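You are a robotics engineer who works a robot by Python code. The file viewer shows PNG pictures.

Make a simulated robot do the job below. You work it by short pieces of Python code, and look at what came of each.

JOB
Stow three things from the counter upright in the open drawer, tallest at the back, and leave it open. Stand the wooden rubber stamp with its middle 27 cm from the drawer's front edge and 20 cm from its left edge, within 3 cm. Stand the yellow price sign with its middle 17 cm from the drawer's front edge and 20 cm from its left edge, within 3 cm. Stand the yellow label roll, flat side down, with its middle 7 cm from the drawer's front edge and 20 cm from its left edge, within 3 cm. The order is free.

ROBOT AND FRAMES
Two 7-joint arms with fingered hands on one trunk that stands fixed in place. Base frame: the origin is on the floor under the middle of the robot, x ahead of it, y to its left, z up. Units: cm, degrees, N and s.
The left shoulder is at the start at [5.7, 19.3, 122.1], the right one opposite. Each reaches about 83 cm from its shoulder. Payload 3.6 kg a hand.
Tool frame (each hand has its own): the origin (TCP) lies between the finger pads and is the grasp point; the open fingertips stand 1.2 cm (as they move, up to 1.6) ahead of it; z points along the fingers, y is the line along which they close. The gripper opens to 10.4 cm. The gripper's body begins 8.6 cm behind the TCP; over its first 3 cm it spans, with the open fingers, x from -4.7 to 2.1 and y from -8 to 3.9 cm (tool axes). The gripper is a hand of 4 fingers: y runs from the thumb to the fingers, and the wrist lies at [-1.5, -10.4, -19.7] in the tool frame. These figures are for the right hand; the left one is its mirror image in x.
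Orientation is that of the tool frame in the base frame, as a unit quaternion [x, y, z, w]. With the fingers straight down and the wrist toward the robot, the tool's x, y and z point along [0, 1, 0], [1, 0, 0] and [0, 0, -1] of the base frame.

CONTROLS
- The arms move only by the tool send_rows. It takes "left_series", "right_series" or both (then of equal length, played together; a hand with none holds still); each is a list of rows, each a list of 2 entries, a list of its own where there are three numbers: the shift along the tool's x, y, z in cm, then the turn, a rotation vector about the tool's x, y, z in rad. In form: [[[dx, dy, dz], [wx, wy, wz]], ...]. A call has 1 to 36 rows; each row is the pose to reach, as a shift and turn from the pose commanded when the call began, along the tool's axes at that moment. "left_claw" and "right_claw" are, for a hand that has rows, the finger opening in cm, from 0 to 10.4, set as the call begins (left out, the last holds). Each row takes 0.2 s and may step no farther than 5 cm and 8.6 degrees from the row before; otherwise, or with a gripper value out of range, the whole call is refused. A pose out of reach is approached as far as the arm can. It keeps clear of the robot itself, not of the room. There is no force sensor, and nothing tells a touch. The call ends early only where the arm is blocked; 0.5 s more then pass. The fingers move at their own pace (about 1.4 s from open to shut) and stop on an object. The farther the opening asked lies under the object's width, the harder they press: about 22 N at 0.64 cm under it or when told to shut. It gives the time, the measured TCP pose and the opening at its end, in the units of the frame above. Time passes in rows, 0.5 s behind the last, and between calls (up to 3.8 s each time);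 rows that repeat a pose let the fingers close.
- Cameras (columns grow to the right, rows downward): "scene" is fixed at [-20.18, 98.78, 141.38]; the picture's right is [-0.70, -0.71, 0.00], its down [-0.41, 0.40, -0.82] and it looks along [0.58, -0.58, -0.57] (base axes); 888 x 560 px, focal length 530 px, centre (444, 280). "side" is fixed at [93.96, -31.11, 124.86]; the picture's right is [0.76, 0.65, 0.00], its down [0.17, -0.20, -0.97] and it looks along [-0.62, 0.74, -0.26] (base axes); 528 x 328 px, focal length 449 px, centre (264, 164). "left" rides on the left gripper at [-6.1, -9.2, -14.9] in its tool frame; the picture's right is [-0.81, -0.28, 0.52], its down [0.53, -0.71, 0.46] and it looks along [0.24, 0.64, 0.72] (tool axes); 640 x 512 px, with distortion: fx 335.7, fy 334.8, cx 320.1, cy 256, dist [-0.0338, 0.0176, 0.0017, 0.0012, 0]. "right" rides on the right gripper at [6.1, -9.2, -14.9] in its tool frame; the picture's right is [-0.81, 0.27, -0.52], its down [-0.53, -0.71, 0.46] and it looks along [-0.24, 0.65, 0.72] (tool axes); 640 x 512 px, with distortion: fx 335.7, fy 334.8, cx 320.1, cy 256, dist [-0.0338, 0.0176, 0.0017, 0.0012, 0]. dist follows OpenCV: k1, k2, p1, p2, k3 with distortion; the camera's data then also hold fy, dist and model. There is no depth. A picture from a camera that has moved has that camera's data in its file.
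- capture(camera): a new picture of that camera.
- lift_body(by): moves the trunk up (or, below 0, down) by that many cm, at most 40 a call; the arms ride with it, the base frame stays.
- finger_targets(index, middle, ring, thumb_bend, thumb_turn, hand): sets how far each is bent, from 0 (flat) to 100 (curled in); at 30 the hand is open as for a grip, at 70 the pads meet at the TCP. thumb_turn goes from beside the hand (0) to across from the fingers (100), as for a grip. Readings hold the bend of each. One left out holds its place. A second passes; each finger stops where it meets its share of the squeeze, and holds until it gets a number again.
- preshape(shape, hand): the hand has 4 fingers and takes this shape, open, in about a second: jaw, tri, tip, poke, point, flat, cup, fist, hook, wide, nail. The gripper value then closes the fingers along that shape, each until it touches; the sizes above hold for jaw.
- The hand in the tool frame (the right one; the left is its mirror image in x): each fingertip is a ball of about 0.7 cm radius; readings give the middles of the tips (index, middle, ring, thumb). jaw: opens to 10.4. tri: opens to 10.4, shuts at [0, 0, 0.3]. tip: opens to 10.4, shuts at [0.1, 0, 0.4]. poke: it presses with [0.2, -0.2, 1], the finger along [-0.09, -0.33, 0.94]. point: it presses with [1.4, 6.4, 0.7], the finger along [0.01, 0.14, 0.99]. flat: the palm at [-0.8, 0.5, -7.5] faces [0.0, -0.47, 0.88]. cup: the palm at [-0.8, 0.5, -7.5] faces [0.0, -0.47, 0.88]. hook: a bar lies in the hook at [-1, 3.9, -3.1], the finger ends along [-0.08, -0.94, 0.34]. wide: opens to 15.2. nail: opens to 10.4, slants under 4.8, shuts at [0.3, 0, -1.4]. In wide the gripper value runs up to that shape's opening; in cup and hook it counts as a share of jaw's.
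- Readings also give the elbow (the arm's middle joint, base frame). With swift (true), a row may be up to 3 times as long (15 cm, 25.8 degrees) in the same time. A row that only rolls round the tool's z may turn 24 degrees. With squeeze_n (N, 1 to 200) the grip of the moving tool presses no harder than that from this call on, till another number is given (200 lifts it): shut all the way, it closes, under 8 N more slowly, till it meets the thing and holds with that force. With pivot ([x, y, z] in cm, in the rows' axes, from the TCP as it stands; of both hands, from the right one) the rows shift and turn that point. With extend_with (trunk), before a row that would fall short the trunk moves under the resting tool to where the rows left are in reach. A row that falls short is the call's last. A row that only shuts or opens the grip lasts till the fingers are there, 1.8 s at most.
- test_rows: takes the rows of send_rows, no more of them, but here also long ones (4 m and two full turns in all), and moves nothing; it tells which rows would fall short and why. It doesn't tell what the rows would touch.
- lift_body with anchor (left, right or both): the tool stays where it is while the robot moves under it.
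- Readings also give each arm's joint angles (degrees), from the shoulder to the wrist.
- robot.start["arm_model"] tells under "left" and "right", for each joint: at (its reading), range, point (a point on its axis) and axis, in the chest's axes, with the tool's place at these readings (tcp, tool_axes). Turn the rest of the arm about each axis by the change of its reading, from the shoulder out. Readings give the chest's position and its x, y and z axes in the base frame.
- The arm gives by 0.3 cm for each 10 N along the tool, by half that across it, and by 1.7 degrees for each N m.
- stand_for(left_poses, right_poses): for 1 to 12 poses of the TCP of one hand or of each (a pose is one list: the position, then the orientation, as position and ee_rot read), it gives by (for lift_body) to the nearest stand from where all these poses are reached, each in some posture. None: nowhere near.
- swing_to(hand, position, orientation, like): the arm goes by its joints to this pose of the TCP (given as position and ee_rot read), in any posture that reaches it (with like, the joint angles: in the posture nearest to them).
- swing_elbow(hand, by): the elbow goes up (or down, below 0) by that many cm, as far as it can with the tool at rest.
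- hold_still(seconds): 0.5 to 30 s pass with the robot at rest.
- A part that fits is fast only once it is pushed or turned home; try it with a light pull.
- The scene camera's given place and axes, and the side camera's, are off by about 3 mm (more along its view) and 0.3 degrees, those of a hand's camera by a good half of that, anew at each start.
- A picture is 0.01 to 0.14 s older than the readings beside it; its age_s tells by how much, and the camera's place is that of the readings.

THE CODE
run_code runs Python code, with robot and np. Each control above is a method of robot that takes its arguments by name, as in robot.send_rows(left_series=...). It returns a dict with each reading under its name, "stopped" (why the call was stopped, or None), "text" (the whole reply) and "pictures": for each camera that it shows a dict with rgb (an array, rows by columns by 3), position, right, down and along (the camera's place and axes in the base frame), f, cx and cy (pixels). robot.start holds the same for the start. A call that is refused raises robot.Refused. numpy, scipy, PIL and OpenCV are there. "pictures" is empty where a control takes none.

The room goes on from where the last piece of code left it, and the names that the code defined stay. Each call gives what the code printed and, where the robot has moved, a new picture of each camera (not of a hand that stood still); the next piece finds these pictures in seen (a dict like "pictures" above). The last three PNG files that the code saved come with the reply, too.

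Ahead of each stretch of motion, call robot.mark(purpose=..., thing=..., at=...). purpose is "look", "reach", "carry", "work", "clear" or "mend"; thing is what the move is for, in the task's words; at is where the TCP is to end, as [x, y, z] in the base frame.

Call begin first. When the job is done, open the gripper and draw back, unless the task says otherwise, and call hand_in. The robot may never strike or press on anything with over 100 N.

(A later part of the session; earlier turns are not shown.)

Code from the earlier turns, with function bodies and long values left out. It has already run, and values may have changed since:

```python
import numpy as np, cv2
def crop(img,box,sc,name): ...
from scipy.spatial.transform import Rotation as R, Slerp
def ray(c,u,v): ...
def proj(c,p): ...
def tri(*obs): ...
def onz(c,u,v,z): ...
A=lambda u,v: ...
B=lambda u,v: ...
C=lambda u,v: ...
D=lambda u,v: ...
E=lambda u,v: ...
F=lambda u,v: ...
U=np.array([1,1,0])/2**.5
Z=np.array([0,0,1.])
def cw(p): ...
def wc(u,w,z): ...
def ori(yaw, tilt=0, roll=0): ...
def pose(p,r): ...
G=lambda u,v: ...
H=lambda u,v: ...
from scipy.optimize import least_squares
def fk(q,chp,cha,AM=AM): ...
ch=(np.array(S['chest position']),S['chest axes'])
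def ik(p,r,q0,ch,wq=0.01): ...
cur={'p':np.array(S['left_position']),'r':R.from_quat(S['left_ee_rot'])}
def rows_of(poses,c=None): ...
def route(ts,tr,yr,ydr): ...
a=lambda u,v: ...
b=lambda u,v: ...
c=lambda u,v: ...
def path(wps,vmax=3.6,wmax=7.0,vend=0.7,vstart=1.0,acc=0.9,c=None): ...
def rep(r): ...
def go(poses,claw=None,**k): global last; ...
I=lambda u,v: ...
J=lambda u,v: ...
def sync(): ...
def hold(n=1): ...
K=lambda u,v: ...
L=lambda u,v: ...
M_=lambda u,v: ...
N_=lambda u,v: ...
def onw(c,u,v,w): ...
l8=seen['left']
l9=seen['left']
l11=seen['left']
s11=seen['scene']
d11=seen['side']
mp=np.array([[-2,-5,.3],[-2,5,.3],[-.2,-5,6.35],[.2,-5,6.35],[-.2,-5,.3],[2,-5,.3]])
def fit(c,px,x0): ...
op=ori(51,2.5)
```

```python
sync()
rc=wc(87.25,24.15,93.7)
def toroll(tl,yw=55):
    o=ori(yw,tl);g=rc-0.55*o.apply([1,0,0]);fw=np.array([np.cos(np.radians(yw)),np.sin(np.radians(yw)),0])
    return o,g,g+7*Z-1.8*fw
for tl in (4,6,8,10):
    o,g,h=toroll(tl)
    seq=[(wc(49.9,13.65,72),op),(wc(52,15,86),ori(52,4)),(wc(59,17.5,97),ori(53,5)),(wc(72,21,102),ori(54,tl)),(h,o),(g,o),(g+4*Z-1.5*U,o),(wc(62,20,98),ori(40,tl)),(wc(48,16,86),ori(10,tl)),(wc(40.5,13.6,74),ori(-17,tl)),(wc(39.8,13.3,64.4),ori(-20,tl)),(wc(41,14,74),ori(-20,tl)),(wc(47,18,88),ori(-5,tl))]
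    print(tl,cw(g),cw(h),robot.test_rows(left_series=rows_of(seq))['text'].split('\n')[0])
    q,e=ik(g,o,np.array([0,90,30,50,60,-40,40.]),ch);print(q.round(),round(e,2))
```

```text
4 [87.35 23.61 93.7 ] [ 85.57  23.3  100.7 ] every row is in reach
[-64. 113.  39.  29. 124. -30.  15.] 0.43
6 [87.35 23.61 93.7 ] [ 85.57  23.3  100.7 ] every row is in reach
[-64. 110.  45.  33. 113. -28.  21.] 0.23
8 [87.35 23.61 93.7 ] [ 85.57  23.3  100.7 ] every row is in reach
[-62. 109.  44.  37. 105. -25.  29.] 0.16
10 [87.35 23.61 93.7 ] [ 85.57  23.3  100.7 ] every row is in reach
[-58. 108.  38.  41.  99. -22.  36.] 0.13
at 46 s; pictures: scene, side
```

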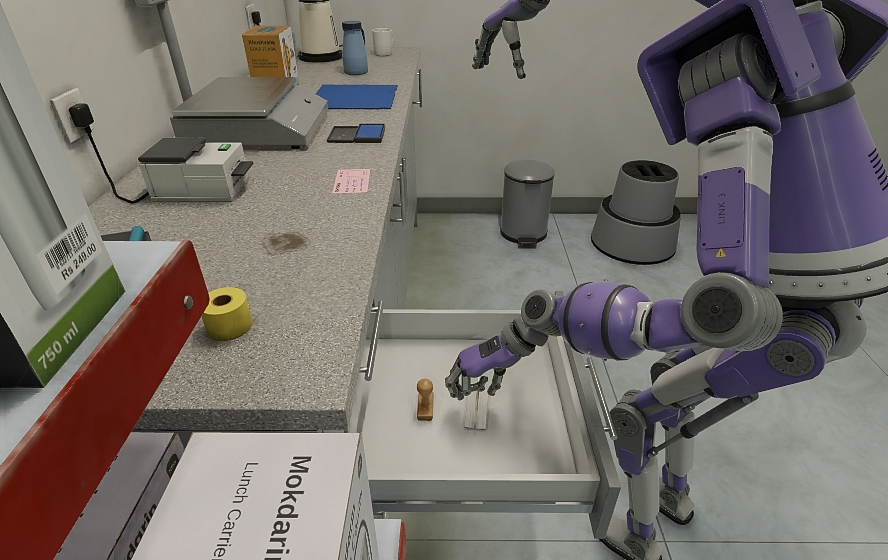

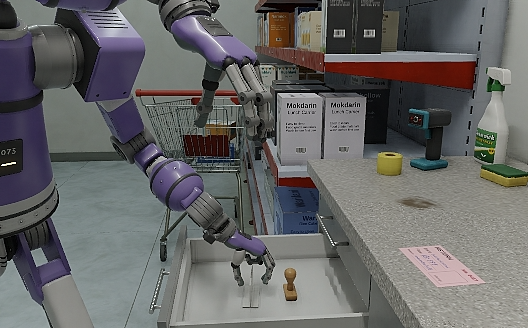

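```python
o7,g,h=toroll(7)
ps=path([(wc(49.9,13.65,71.5),op),(wc(51.5,15,85),ori(52,4)),(wc(58.5,17.5,97),ori(53,5)),(wc(72,21,102),ori(54,7)),(wc(84.6,23.2,100.8),o7)],vmax=3.9,vstart=1.0,acc=0.8)
print(len(ps));t=robot.test_rows(left_series=rows_of(ps));print(t['text'])
if t['text'].startswith('every'):
    robot.mark(purpose='reach',thing='yellow label roll',at=g.round(1).tolist())
    r=go(ps,claw=8.5)
    if not r['stopped']:
        last=robot.preshape(shape='jaw',hand='left');rep(last)
```

```text
22
every row is in reach
left fingertips at the last pose, as now bent (base frame): [[45.9, 78.5, 100.6], [44.5, 79.4, 100.6], [40.7, 76.8, 106.1], [41.8, 74.0, 100.0]]
stopped None t 50.3 tcp(u,w,z) [ 84.87  23.21 100.57] gap 8.51 q [-32.3, 98.1, 39.3, 54.5, 77.8, -41.3, 37.9] elbow [ 44.09  26.89 123.79] chest [3.84, 0.09, 122.83]
 err [ 0.18  0.2  -0.23] [ 0.4  0.1 -0. ] tips [[-0.84, 4.85, 0.48], [0.87, 5.05, 0.37], [2.53, -0.69, -5.61], [0.01, -5.08, 0.3]] bend [37.0, 37.0, 95.0, 38.0, 99.0]
stopped None t 51.2 tcp(u,w,z) [ 84.86  23.2  100.58] gap 10.4 q [-32.3, 98.0, 39.3, 54.7, 77.5, -41.3, 38.1] elbow [ 43.79  26.69 123.65] chest [3.83, 0.08, 122.83]
 err [ 0.18  0.18 -0.22] [ 0.4  0.3 -0.1] tips [[-0.64, 5.77, 0.3], [1.12, 5.95, 0.41], [2.74, 4.97, 0.17], [0.01, -5.92, 0.21]] bend [30.0, 30.0, 37.0, 30.0, 97.0]
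at 51 s; pictures: scene, left, side
```

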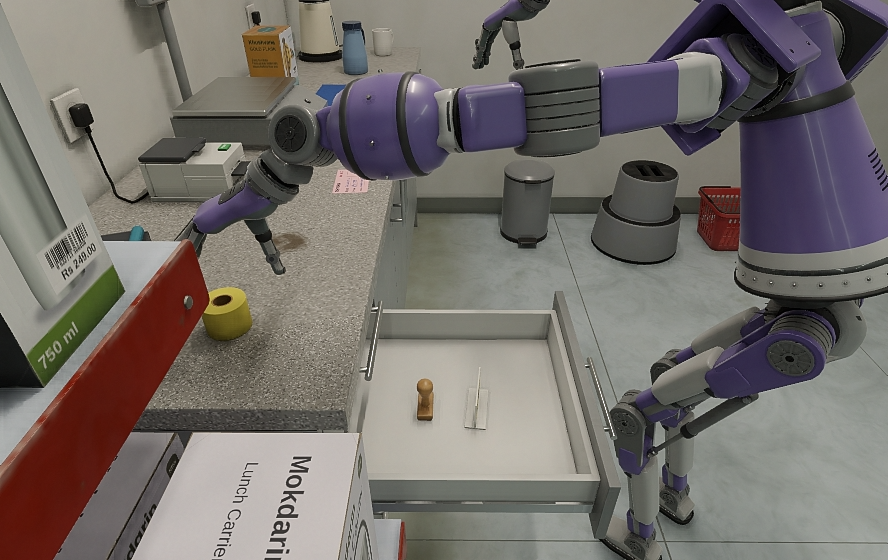

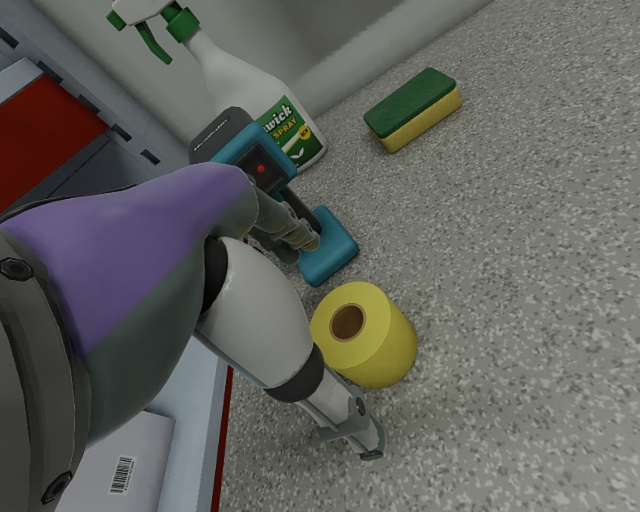

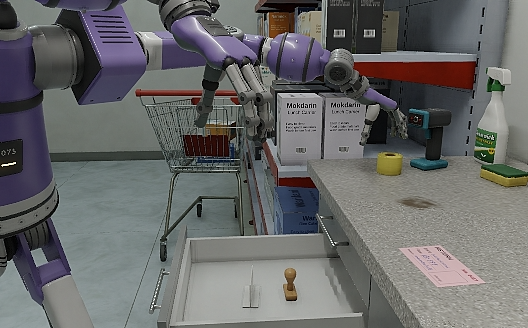

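```python
l12=seen['left'];s12=seen['scene'];d12=seen['side']
crop(l12['rgb'],(290,265,430,400),7,'a.png')
print(cw(onz(l12,347,322.3,96)),cw(onz(l12,347-3.5,322.3+2,96)))
p,e=tri((l12,347,322.3),J(311,403));print(cw(p),e)
p,e=tri((l12,347,322.3),J(311,403),A(252,601),B(483,199));print(cw(p),e)
print('scanner base',cw(onz(l12,313,287,91.5)),cw(onz(l12,359,252,91.5)))
pts=[cw(onz(s12,u,v,62.3)) for u,v in [(463.5,428),(485.5,429),(488.5,388.5),(468,388)]];print(pts,np.mean(pts,0))
crop(s12['rgb'],(405,355,505,440),10,'b.png')
```

```text
[87.06 24.11 96.  ] [87.02 24.4  96.  ]
[87.29 24.27 95.68] [0.02, 0.02]
[87.38 24.13 95.93] [0.24, 0.19, 0.18, 0.25]
scanner base [95.26 29.49 91.5 ] [96.93 23.99 91.5 ]
[array([52.38, 18.7 , 62.3 ]), array([48.3 , 18.89, 62.3 ]), array([47.1 ,  8.69, 62.3 ]), array([51.23,  8.58, 62.3 ])] [49.7525 13.715  62.3   ]
at 51 s; pictures: a.png, b.png
```

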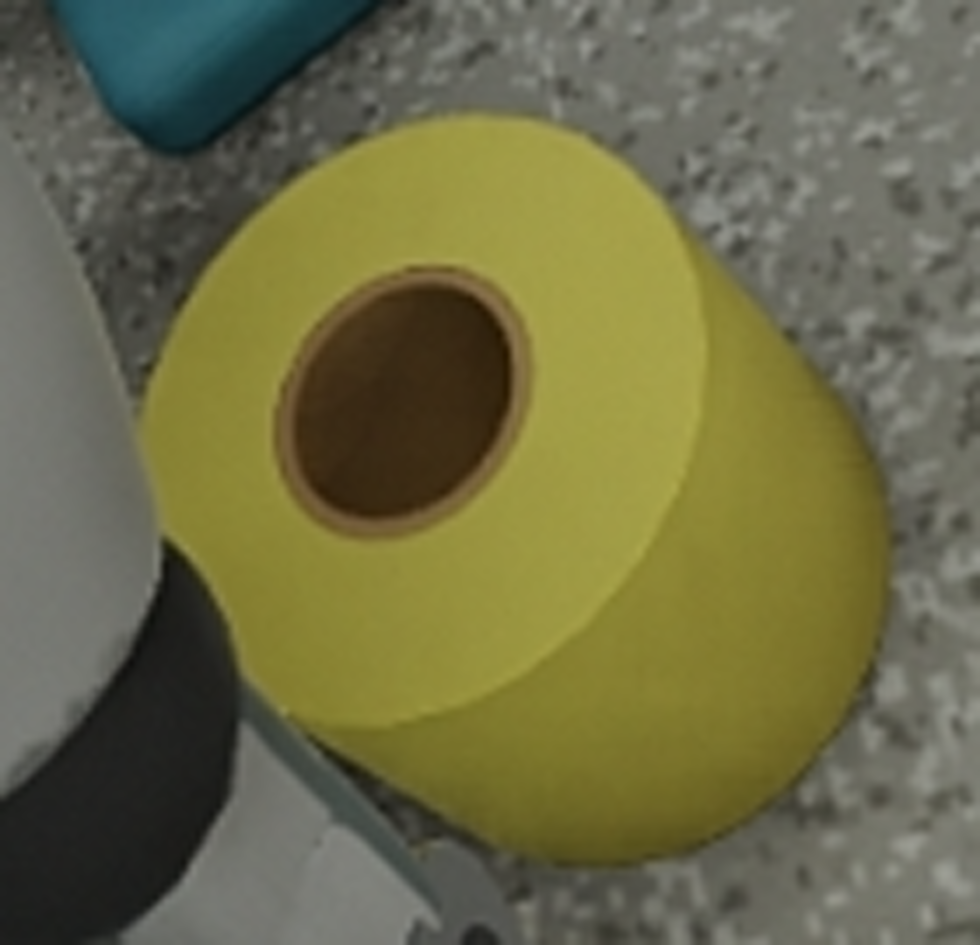

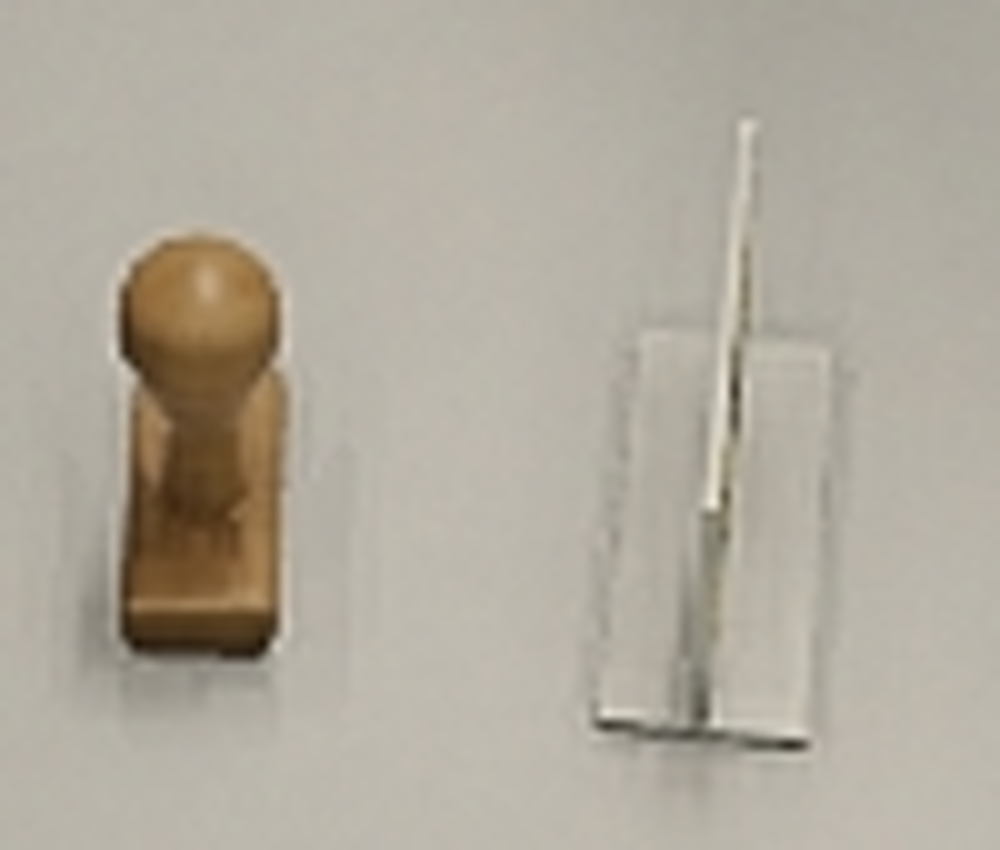

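```python
sync()
g=wc(87.2,24.3,93.6)-0.55*o7.apply([1,0,0])
r=go(path([(g+4*Z-0.45*U,o7),(g,o7)],vmax=2,vend=0.5),claw=9.2)
if not r['stopped']: r=go(hold(2),claw=0,squeeze_n=9)
```

```text
stopped None t 52.9 tcp(u,w,z) [87.43 23.81 93.53] gap 9.25 q [-66.1, 110.5, 46.8, 31.0, 114.6, -26.7, 19.4] elbow [ 46.84  20.55 120.11] chest [3.84, 0.08, 122.83]
 err [ 0.06  0.13 -0.07] [ 0.  -0.4 -0. ] tips [[-0.57, 5.3, 0.34], [1.1, 5.27, 0.41], [2.74, 5.34, 0.01], [0.05, -5.45, 0.28]] bend [35.0, 35.0, 35.0, 34.0, 98.0]
stopped None t 55.0 tcp(u,w,z) [87.42 23.82 93.51] gap 5.63 q [-66.1, 110.5, 46.7, 31.1, 114.5, -26.7, 19.5] elbow [ 46.9   20.46 120.23] chest [3.84, 0.09, 122.83]
 err [ 0.04  0.13 -0.09] [ 0.  -0.4 -0. ] tips [[-0.54, 3.29, 0.49], [1.04, 3.5, 0.41], [2.69, 2.92, -0.01], [-0.01, -3.89, 0.35]] bend [50.0, 49.0, 53.0, 48.0, 99.0]
at 55 s; pictures: scene, left, side
```

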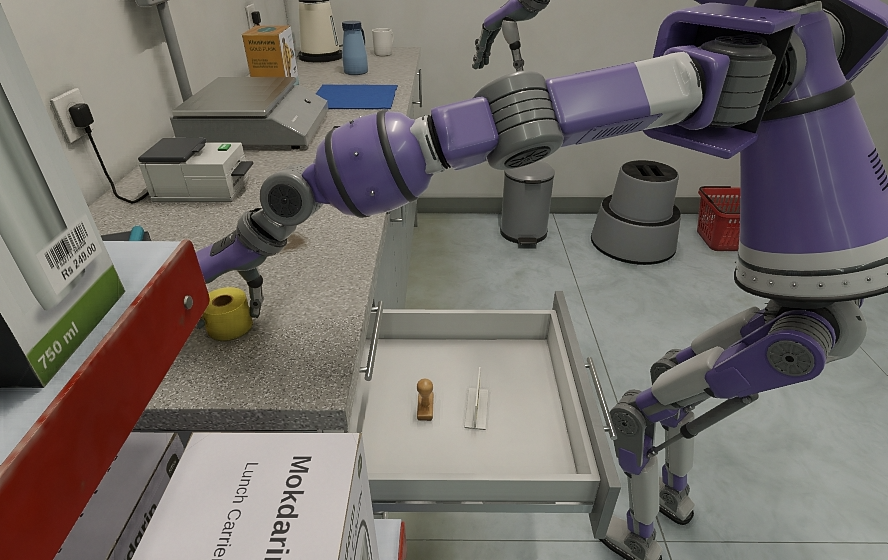

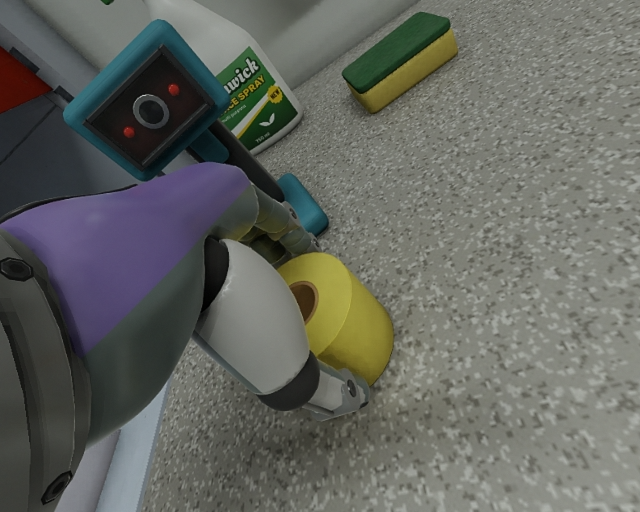

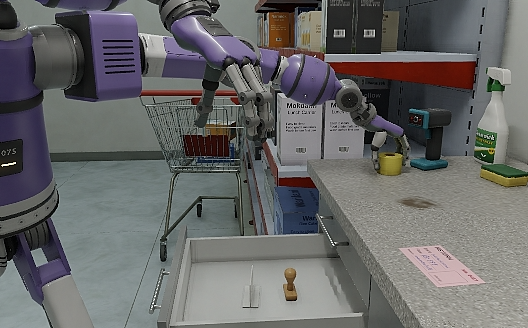

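```python
l13=seen['left']
crop(l13['rgb'],(230,200,450,440),4,'a.png')
crop(seen['side']['rgb'],(355,115,440,190),11,'b.png')
crop(seen['scene']['rgb'],(180,230,300,350),8,'c.png')
```

```text
at 55 s; pictures: a.png, b.png, c.png
```

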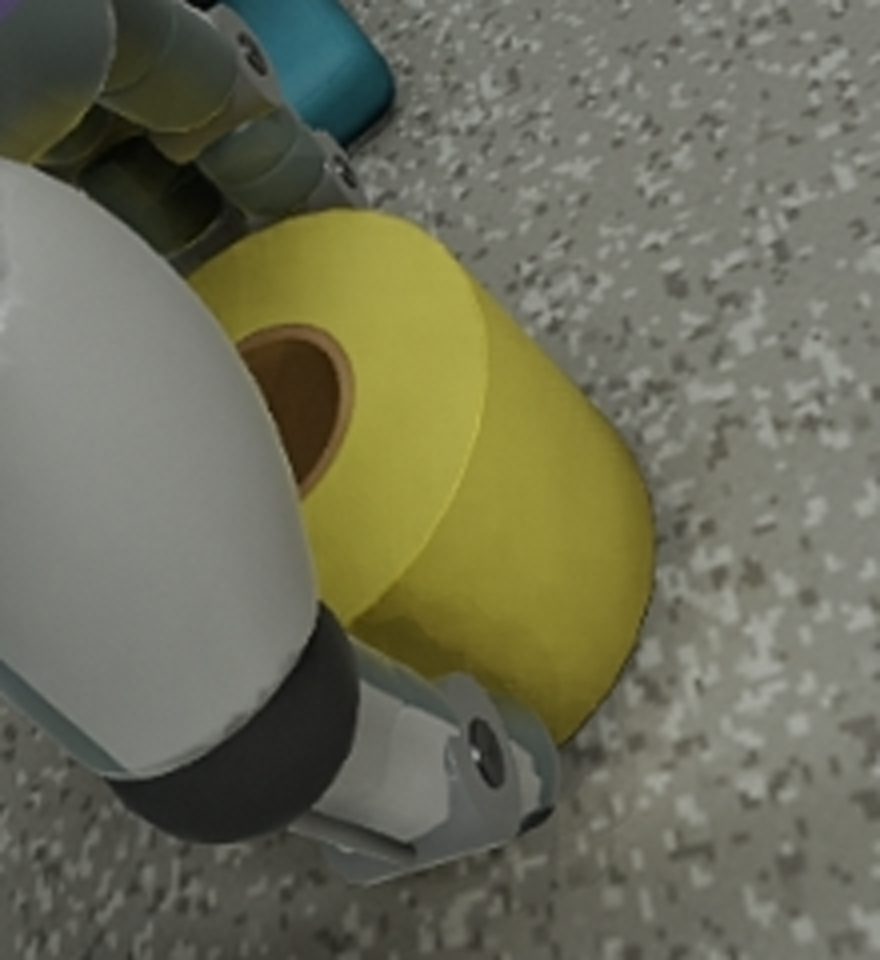

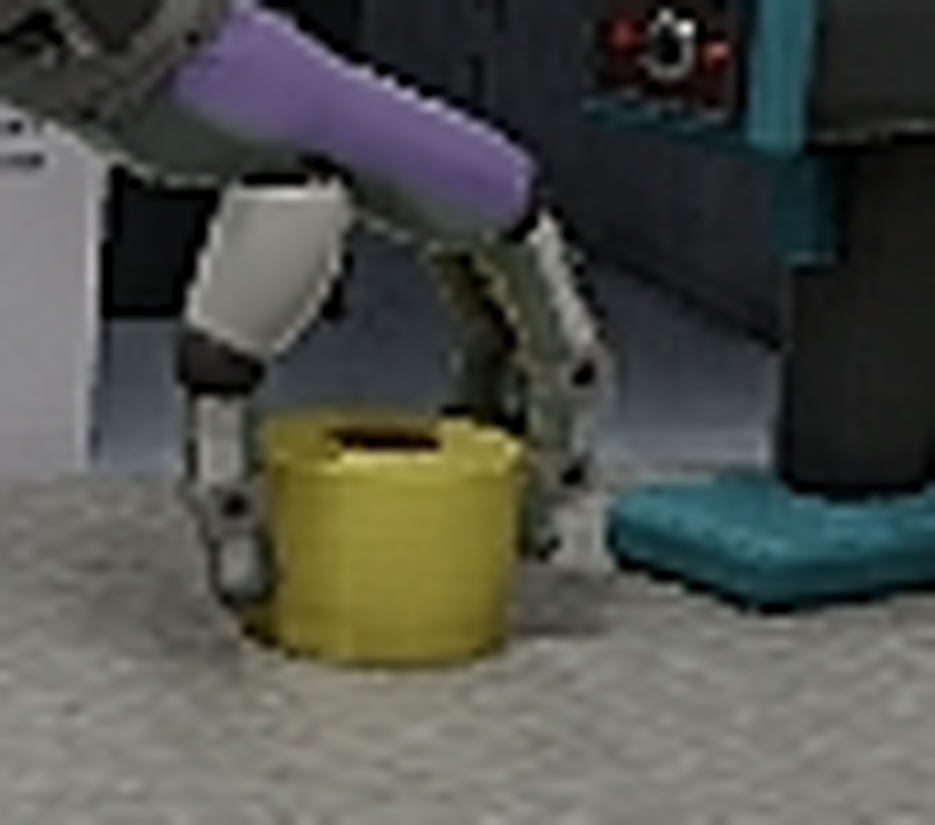

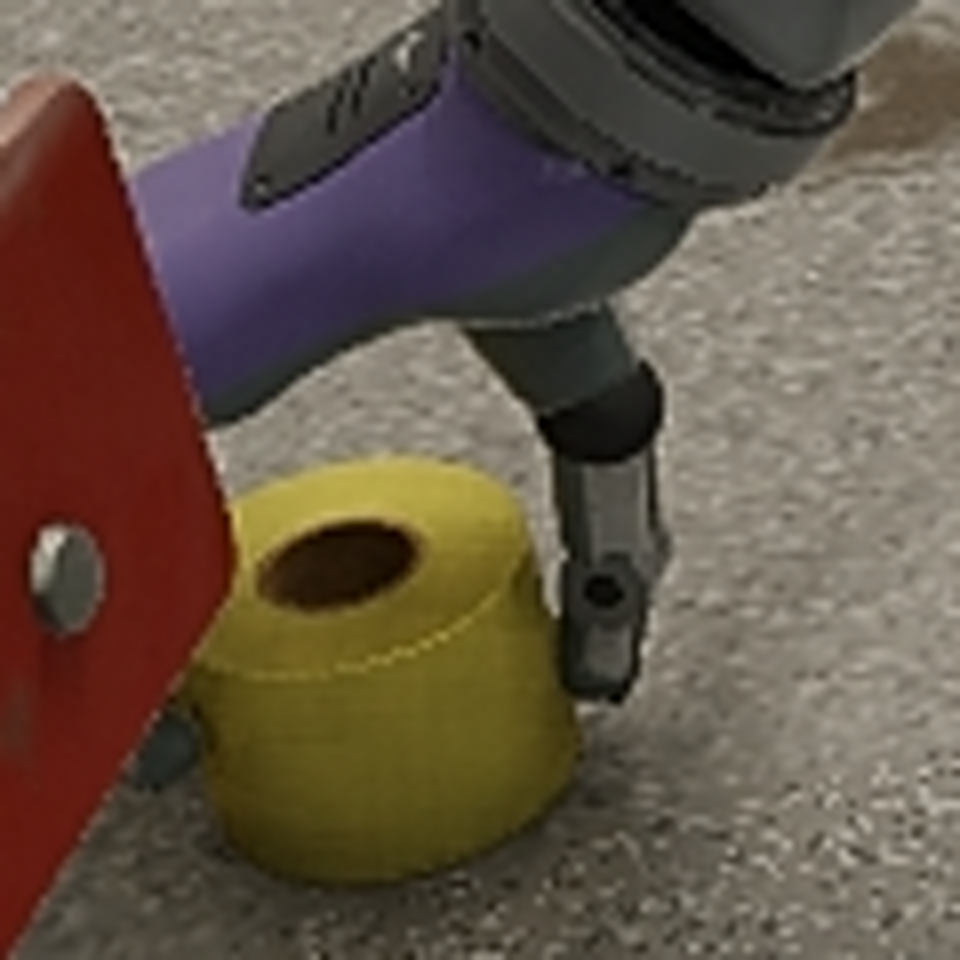

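```python
sync();zpick=cur['p'][2]
robot.mark(purpose='carry',thing='yellow label roll',at=wc(39.4,13.2,zpick-29.3).round(1).tolist())
r=go(path([(wc(86.6,23.7,95.8),o7),(wc(82,23,97.6),ori(53,7)),(wc(76,22,98),ori(49,7))],vmax=2.5,acc=0.6,vstart=0.7,vend=0.7))
```

```text
stopped None t 57.6 tcp(u,w,z) [75.95 22.   98.31] gap 5.58 q [-13.6, 70.5, 46.4, 86.8, 48.7, -60.2, 37.2] elbow [ 36.54  33.2  113.87] chest [3.89, 0.08, 122.75]
 err [-0.03 -0.04  0.31] [ 0.2  0.5 -0.2] tips [[-0.6, 3.23, 0.38], [1.03, 3.4, 0.43], [2.77, 2.63, 0.02], [-0.02, -4.09, 0.4]] bend [51.0, 50.0, 55.0, 48.0, 100.0]
at 58 s; pictures: scene, left, side
```

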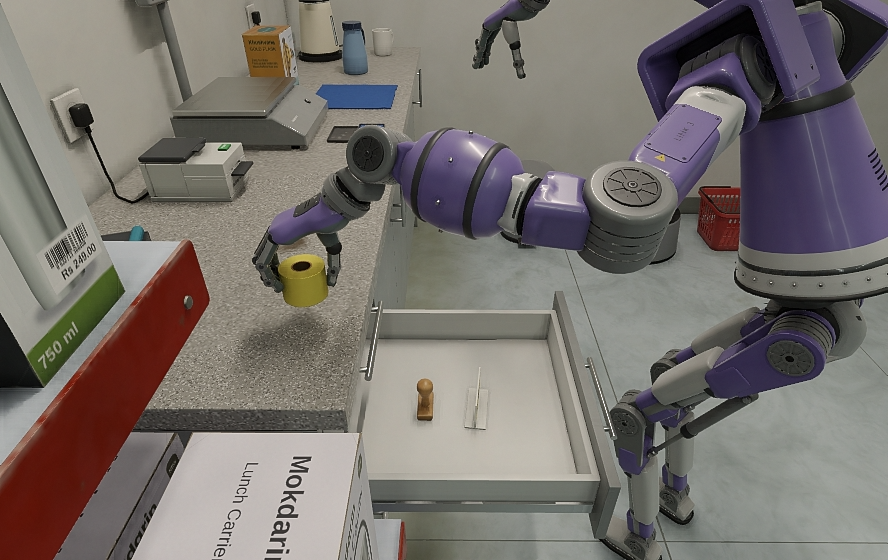

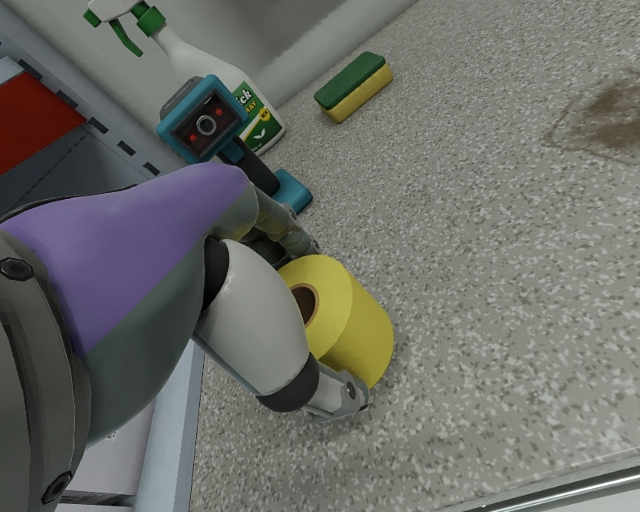

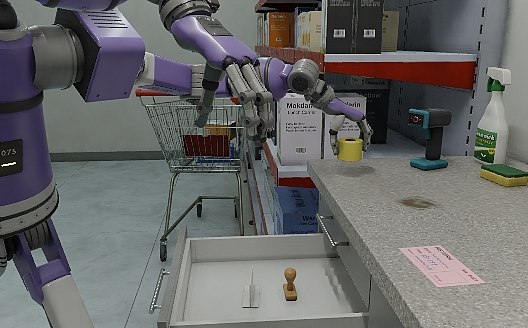

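```python
l14=seen['left']
crop(l14['rgb'],(230,200,450,440),4,'a.png')
crop(seen['side']['rgb'],(315,100,400,185),11,'b.png')
sync()
oe=ori(-20,7)
ge=wc(39.8,13.5,zpick-29.3)-0.55*oe.apply([1,0,0])+0.15*oe.apply([0,1,0]);ge[2]=zpick-29.3;print(cw(ge))
ps=path([(wc(68,20.7,98),ori(43,7)),(wc(58,18.5,95),ori(31,7)),(wc(48,16,86),ori(10,7)),(wc(41,13.8,75),ori(-13,7)),(ge+1.8*Z,oe)],vmax=3.3,acc=0.7,vstart=0.7,vend=0.5)
print(len(ps));print(np.array([cw(p) for p,r in ps]))
print(robot.test_rows(left_series=rows_of(ps))['text'])
```

```text
[39.36 13.13 64.21]
23
[[75.27 21.9  98.31]
 [73.93 21.7  98.29]
 [71.92 21.39 98.22]
 [69.26 20.93 98.08]
 [66.12 20.33 97.77]
 [63.04 19.67 97.  ]
 [60.06 18.98 95.91]
 [57.18 18.31 94.58]
 [54.56 17.68 92.79]
 [52.19 17.1  90.66]
 [50.   16.54 88.33]
 [47.92 15.98 85.91]
 [45.9  15.39 83.44]
 [43.99 14.8  80.89]
 [42.37 14.28 78.28]
 [41.25 13.89 75.77]
 [40.57 13.64 73.44]
 [40.08 13.45 71.4 ]
 [39.74 13.32 69.67]
 [39.54 13.23 68.26]
 [39.43 13.18 67.18]
 [39.38 13.15 66.42]
 [39.36 13.13 66.01]]
every row is in reach
left fingertips at the last pose, as now bent (base frame): [[21.4, 35.5, 65.7], [22.2, 37.0, 65.8], [22.1, 38.7, 66.1], [14.9, 38.5, 64.9]]
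at 58 s; pictures: scene, side, a.png, b.png
```

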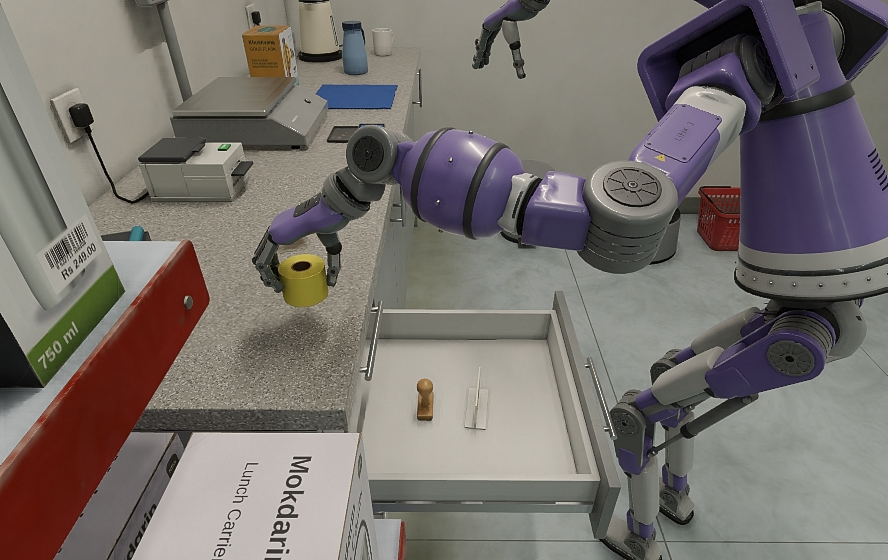

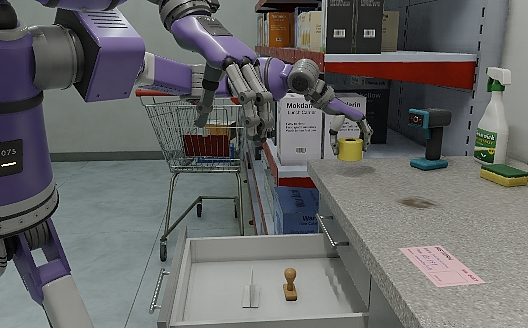

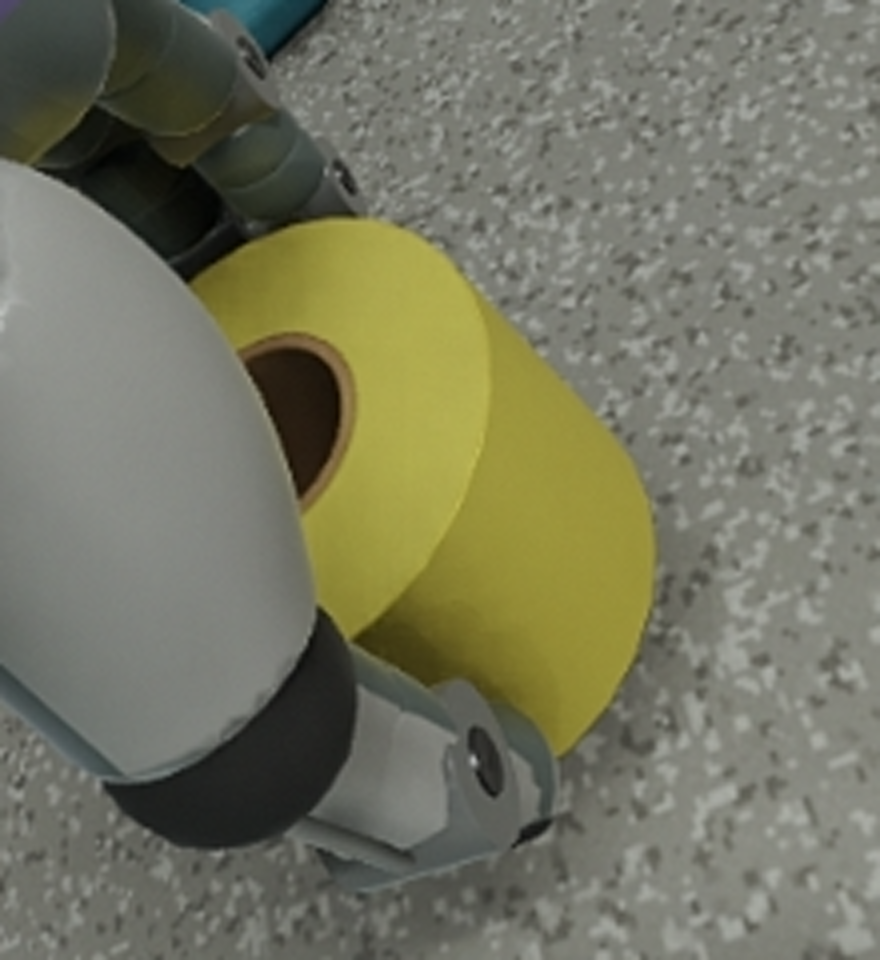

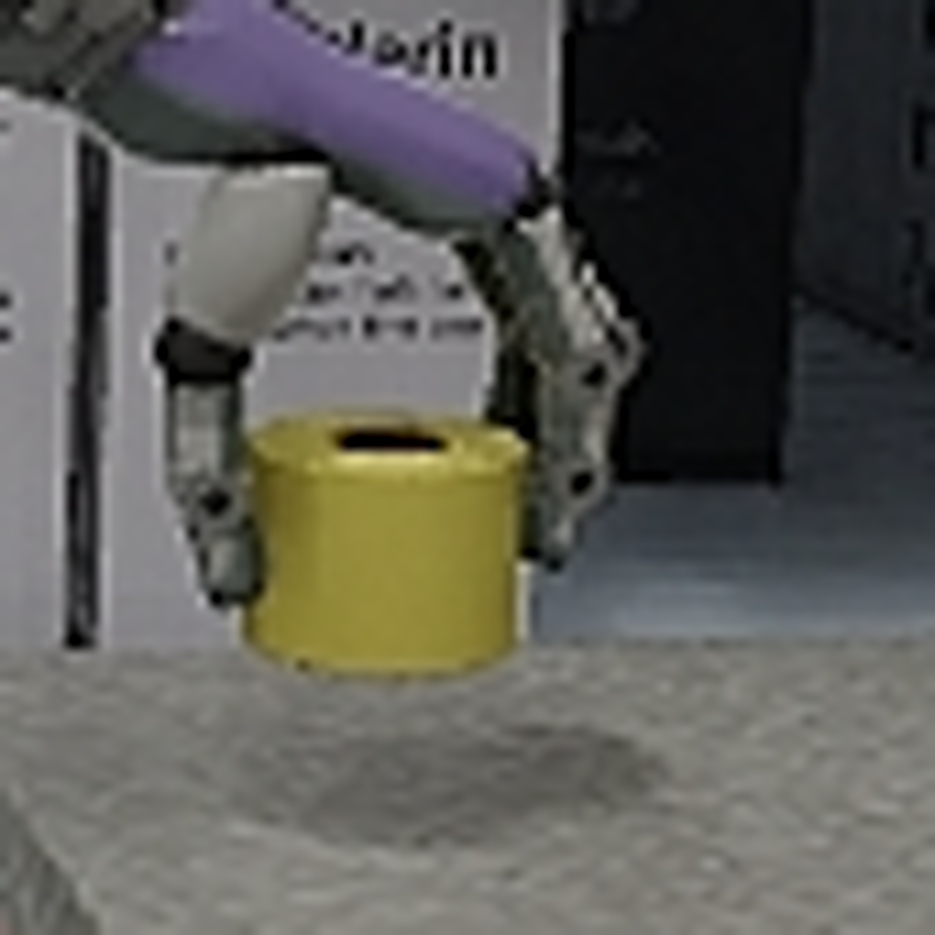

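```python
r=go(ps)
```

```text
stopped None t 62.6 tcp(u,w,z) [39.38 13.17 65.6 ] gap 5.55 q [-26.9, 27.3, 18.9, 94.8, 99.0, -30.4, -84.1] elbow [ 14.91  34.01 102.45] chest [3.9, -0.07, 122.88]
 err [-0.02  0.04 -0.41] [-0.4 -0.   0.3] tips [[-0.6, 3.23, 0.38], [1.03, 3.4, 0.43], [2.85, 2.7, 0.04], [-0.02, -4.09, 0.4]] bend [51.0, 50.0, 55.0, 48.0, 100.0]
at 63 s; pictures: scene, left, side
```

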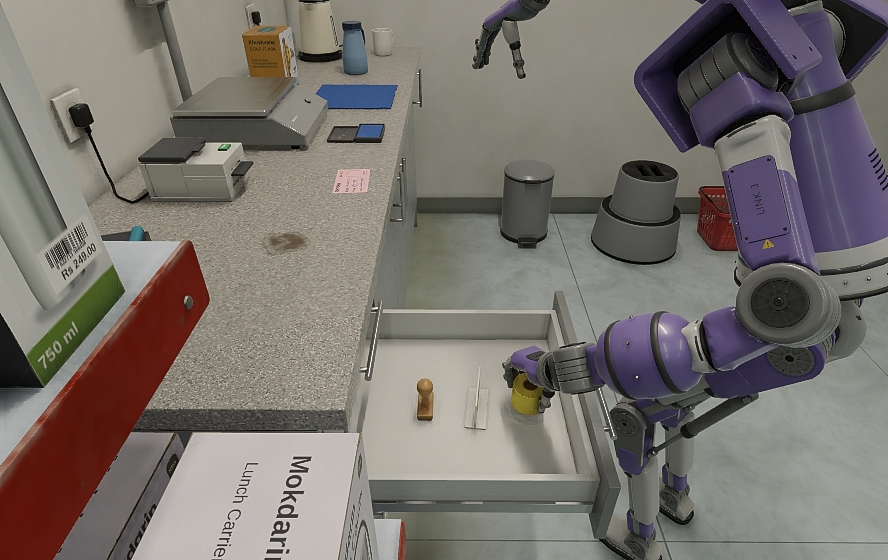

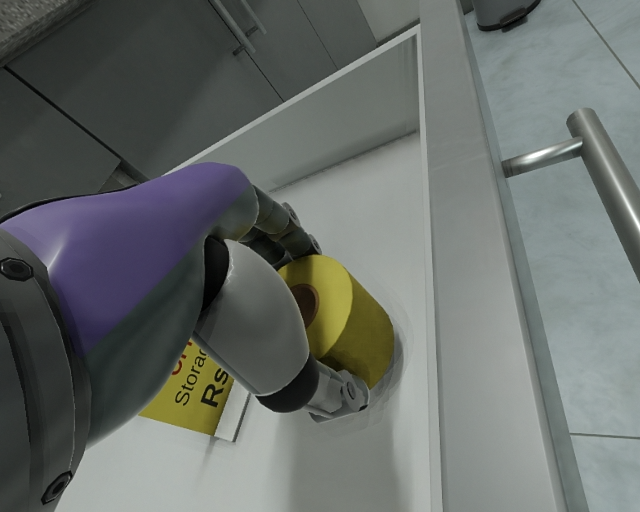

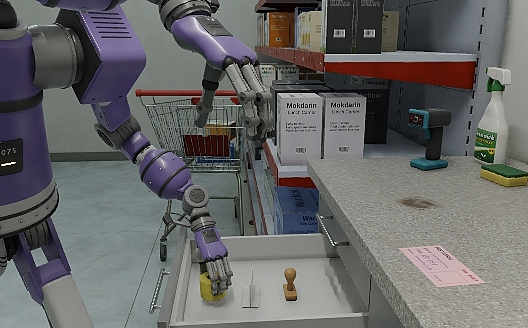

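```python
l15=seen['left'];s15=seen['scene'];d15=seen['side']
crop(l15['rgb'],(230,200,450,440),4,'a.png')
crop(d15['rgb'],(165,215,275,315),9,'b.png')
crop(s15['rgb'],(470,350,620,480),7,'c.png')
```

```text
at 63 s; pictures: a.png, b.png, c.png
```

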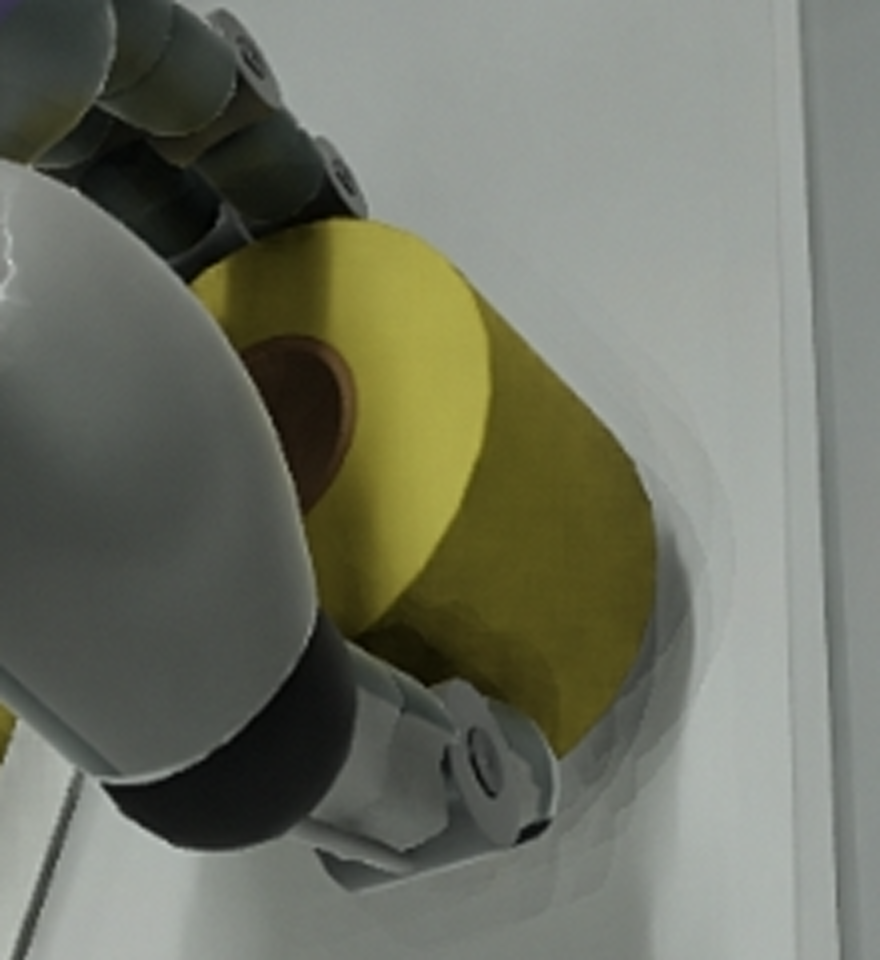

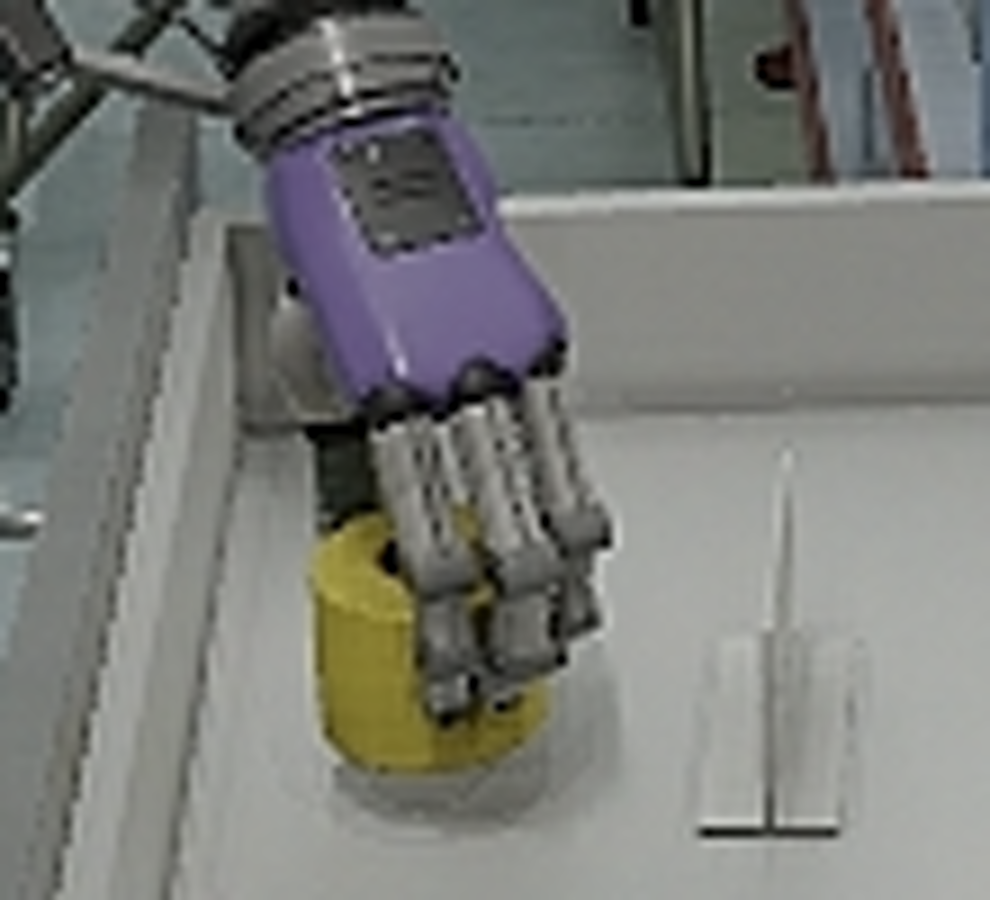

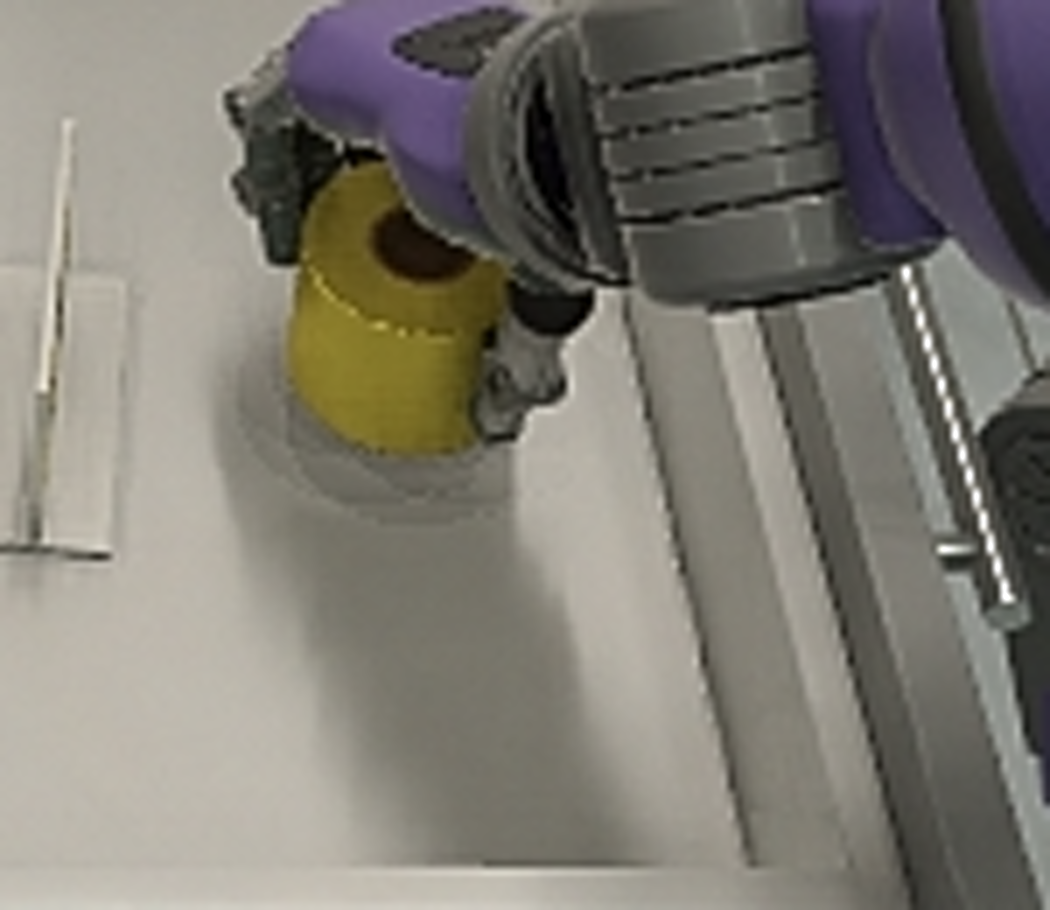

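```python
sync()
r=go(path([(wc(39.4,13.1,64.25),oe)],vmax=0.7,vstart=0.5,acc=0.4,vend=0.25))
robot.mark(purpose='clear',thing='yellow label roll',at=wc(47,19,86).round(1).tolist())
r=go(hold(),claw=9.0)
sync()
ps=path([(cur['p']+6*Z,oe),(wc(42,15,78),ori(-15,7)),(wc(47,19,86),ori(-5,7))],vmax=3.2,vstart=0.8,acc=0.7)
print(robot.test_rows(left_series=rows_of(ps))['text'])
```

```text
stopped None t 63.9 tcp(u,w,z) [39.44 13.06 64.37] gap 5.55 q [-24.9, 26.4, 18.0, 92.0, 98.9, -30.2, -85.7] elbow [ 15.15  33.02 101.54] chest [3.89, -0.08, 122.89]
 err [ 0.05 -0.    0.12] [-0.1  0.4 -0.2] tips [[-0.6, 3.23, 0.38], [1.03, 3.4, 0.43], [2.85, 2.7, 0.04], [-0.02, -4.09, 0.4]] bend [51.0, 50.0, 55.0, 48.0, 100.0]
stopped None t 65.3 tcp(u,w,z) [39.44 13.07 64.37] gap 9.01 q [-24.9, 26.4, 18.0, 92.0, 98.8, -30.1, -85.7] elbow [ 15.    33.11 101.52] chest [3.89, -0.08, 122.89]
 err [0.05 0.01 0.12] [-0.1  0.4 -0.2] tips [[-0.63, 5.18, 0.42], [1.11, 5.28, 0.35], [2.73, 5.28, -0.02], [-0.01, -5.24, 0.23]] bend [35.0, 36.0, 36.0, 36.0, 98.0]
every row is in reach
left fingertips at the last pose, as now bent (base frame): [[25.1, 45.6, 86.2], [25.2, 47.3, 86.2], [25.3, 49.0, 86.6], [14.7, 47.1, 85.1]]
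at 65 s; pictures: scene, left, side
```

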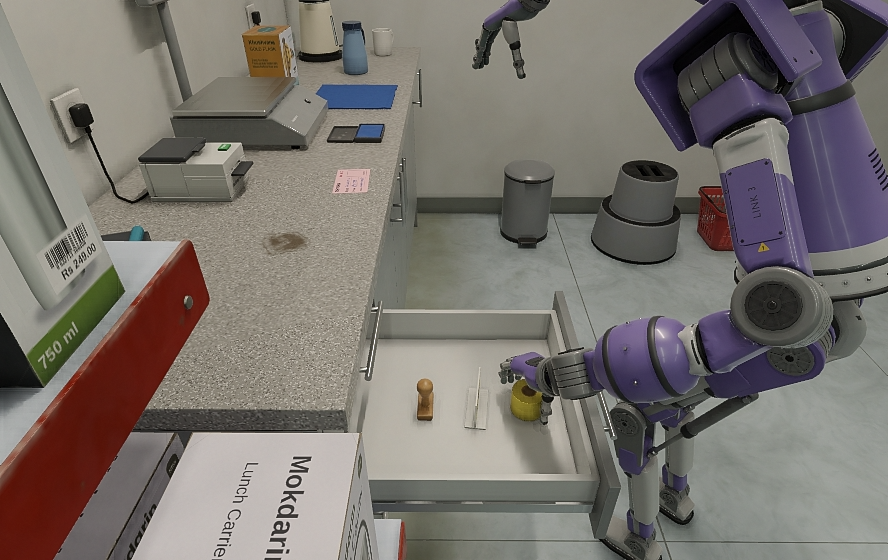

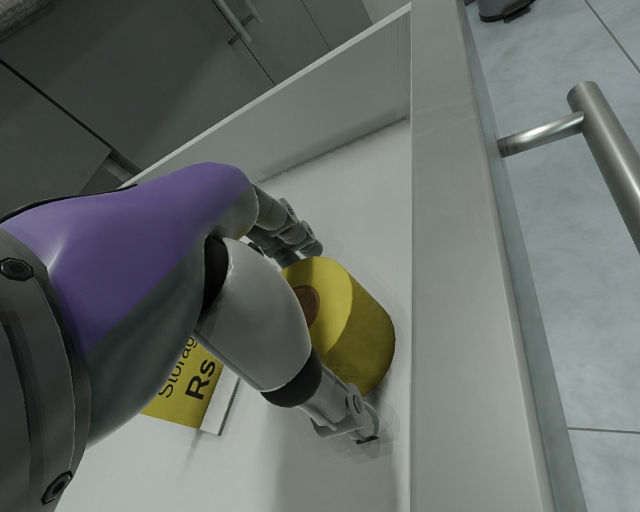

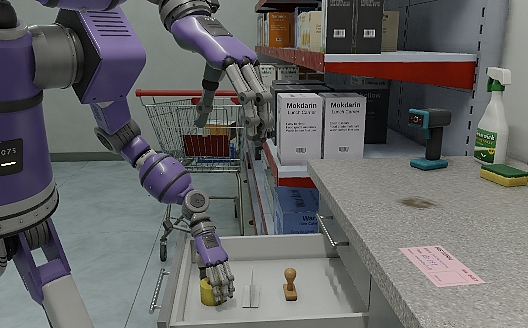

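```python
ps=path([(cur['p']+6*Z,oe),(wc(42,14.3,79),ori(-15,7)),(wc(49,16,92),ori(0,5))],vmax=3.4,vstart=0.8,acc=0.7)
t=robot.test_rows(left_series=rows_of(ps));print(t['text'])
if t['text'].startswith('every'):
    robot.mark(purpose='clear',thing='yellow label roll',at=ps[-1][0].round(1).tolist())
    r=go(ps)
```

```text
every row is in reach
left fingertips at the last pose, as now bent (base frame): [[28.7, 45.4, 92.0], [28.7, 47.1, 92.0], [28.7, 48.8, 92.4], [18.2, 46.0, 91.2]]
stopped None t 68.8 tcp(u,w,z) [49.19 15.9  92.07] gap 9.01 q [-47.2, 35.5, 62.5, 129.2, 78.3, -47.4, -15.5] elbow [ 16.48  39.4  112.9 ] chest [3.9, -0.09, 122.84]
 err [0.21 0.06 0.07] [ 0.1 -0.3  0.2] tips [[-0.63, 5.18, 0.42], [1.11, 5.28, 0.35], [2.82, 5.24, 0.01], [-0.01, -5.24, 0.23]] bend [35.0, 35.0, 35.0, 36.0, 98.0]
at 69 s; pictures: scene, left, side
```

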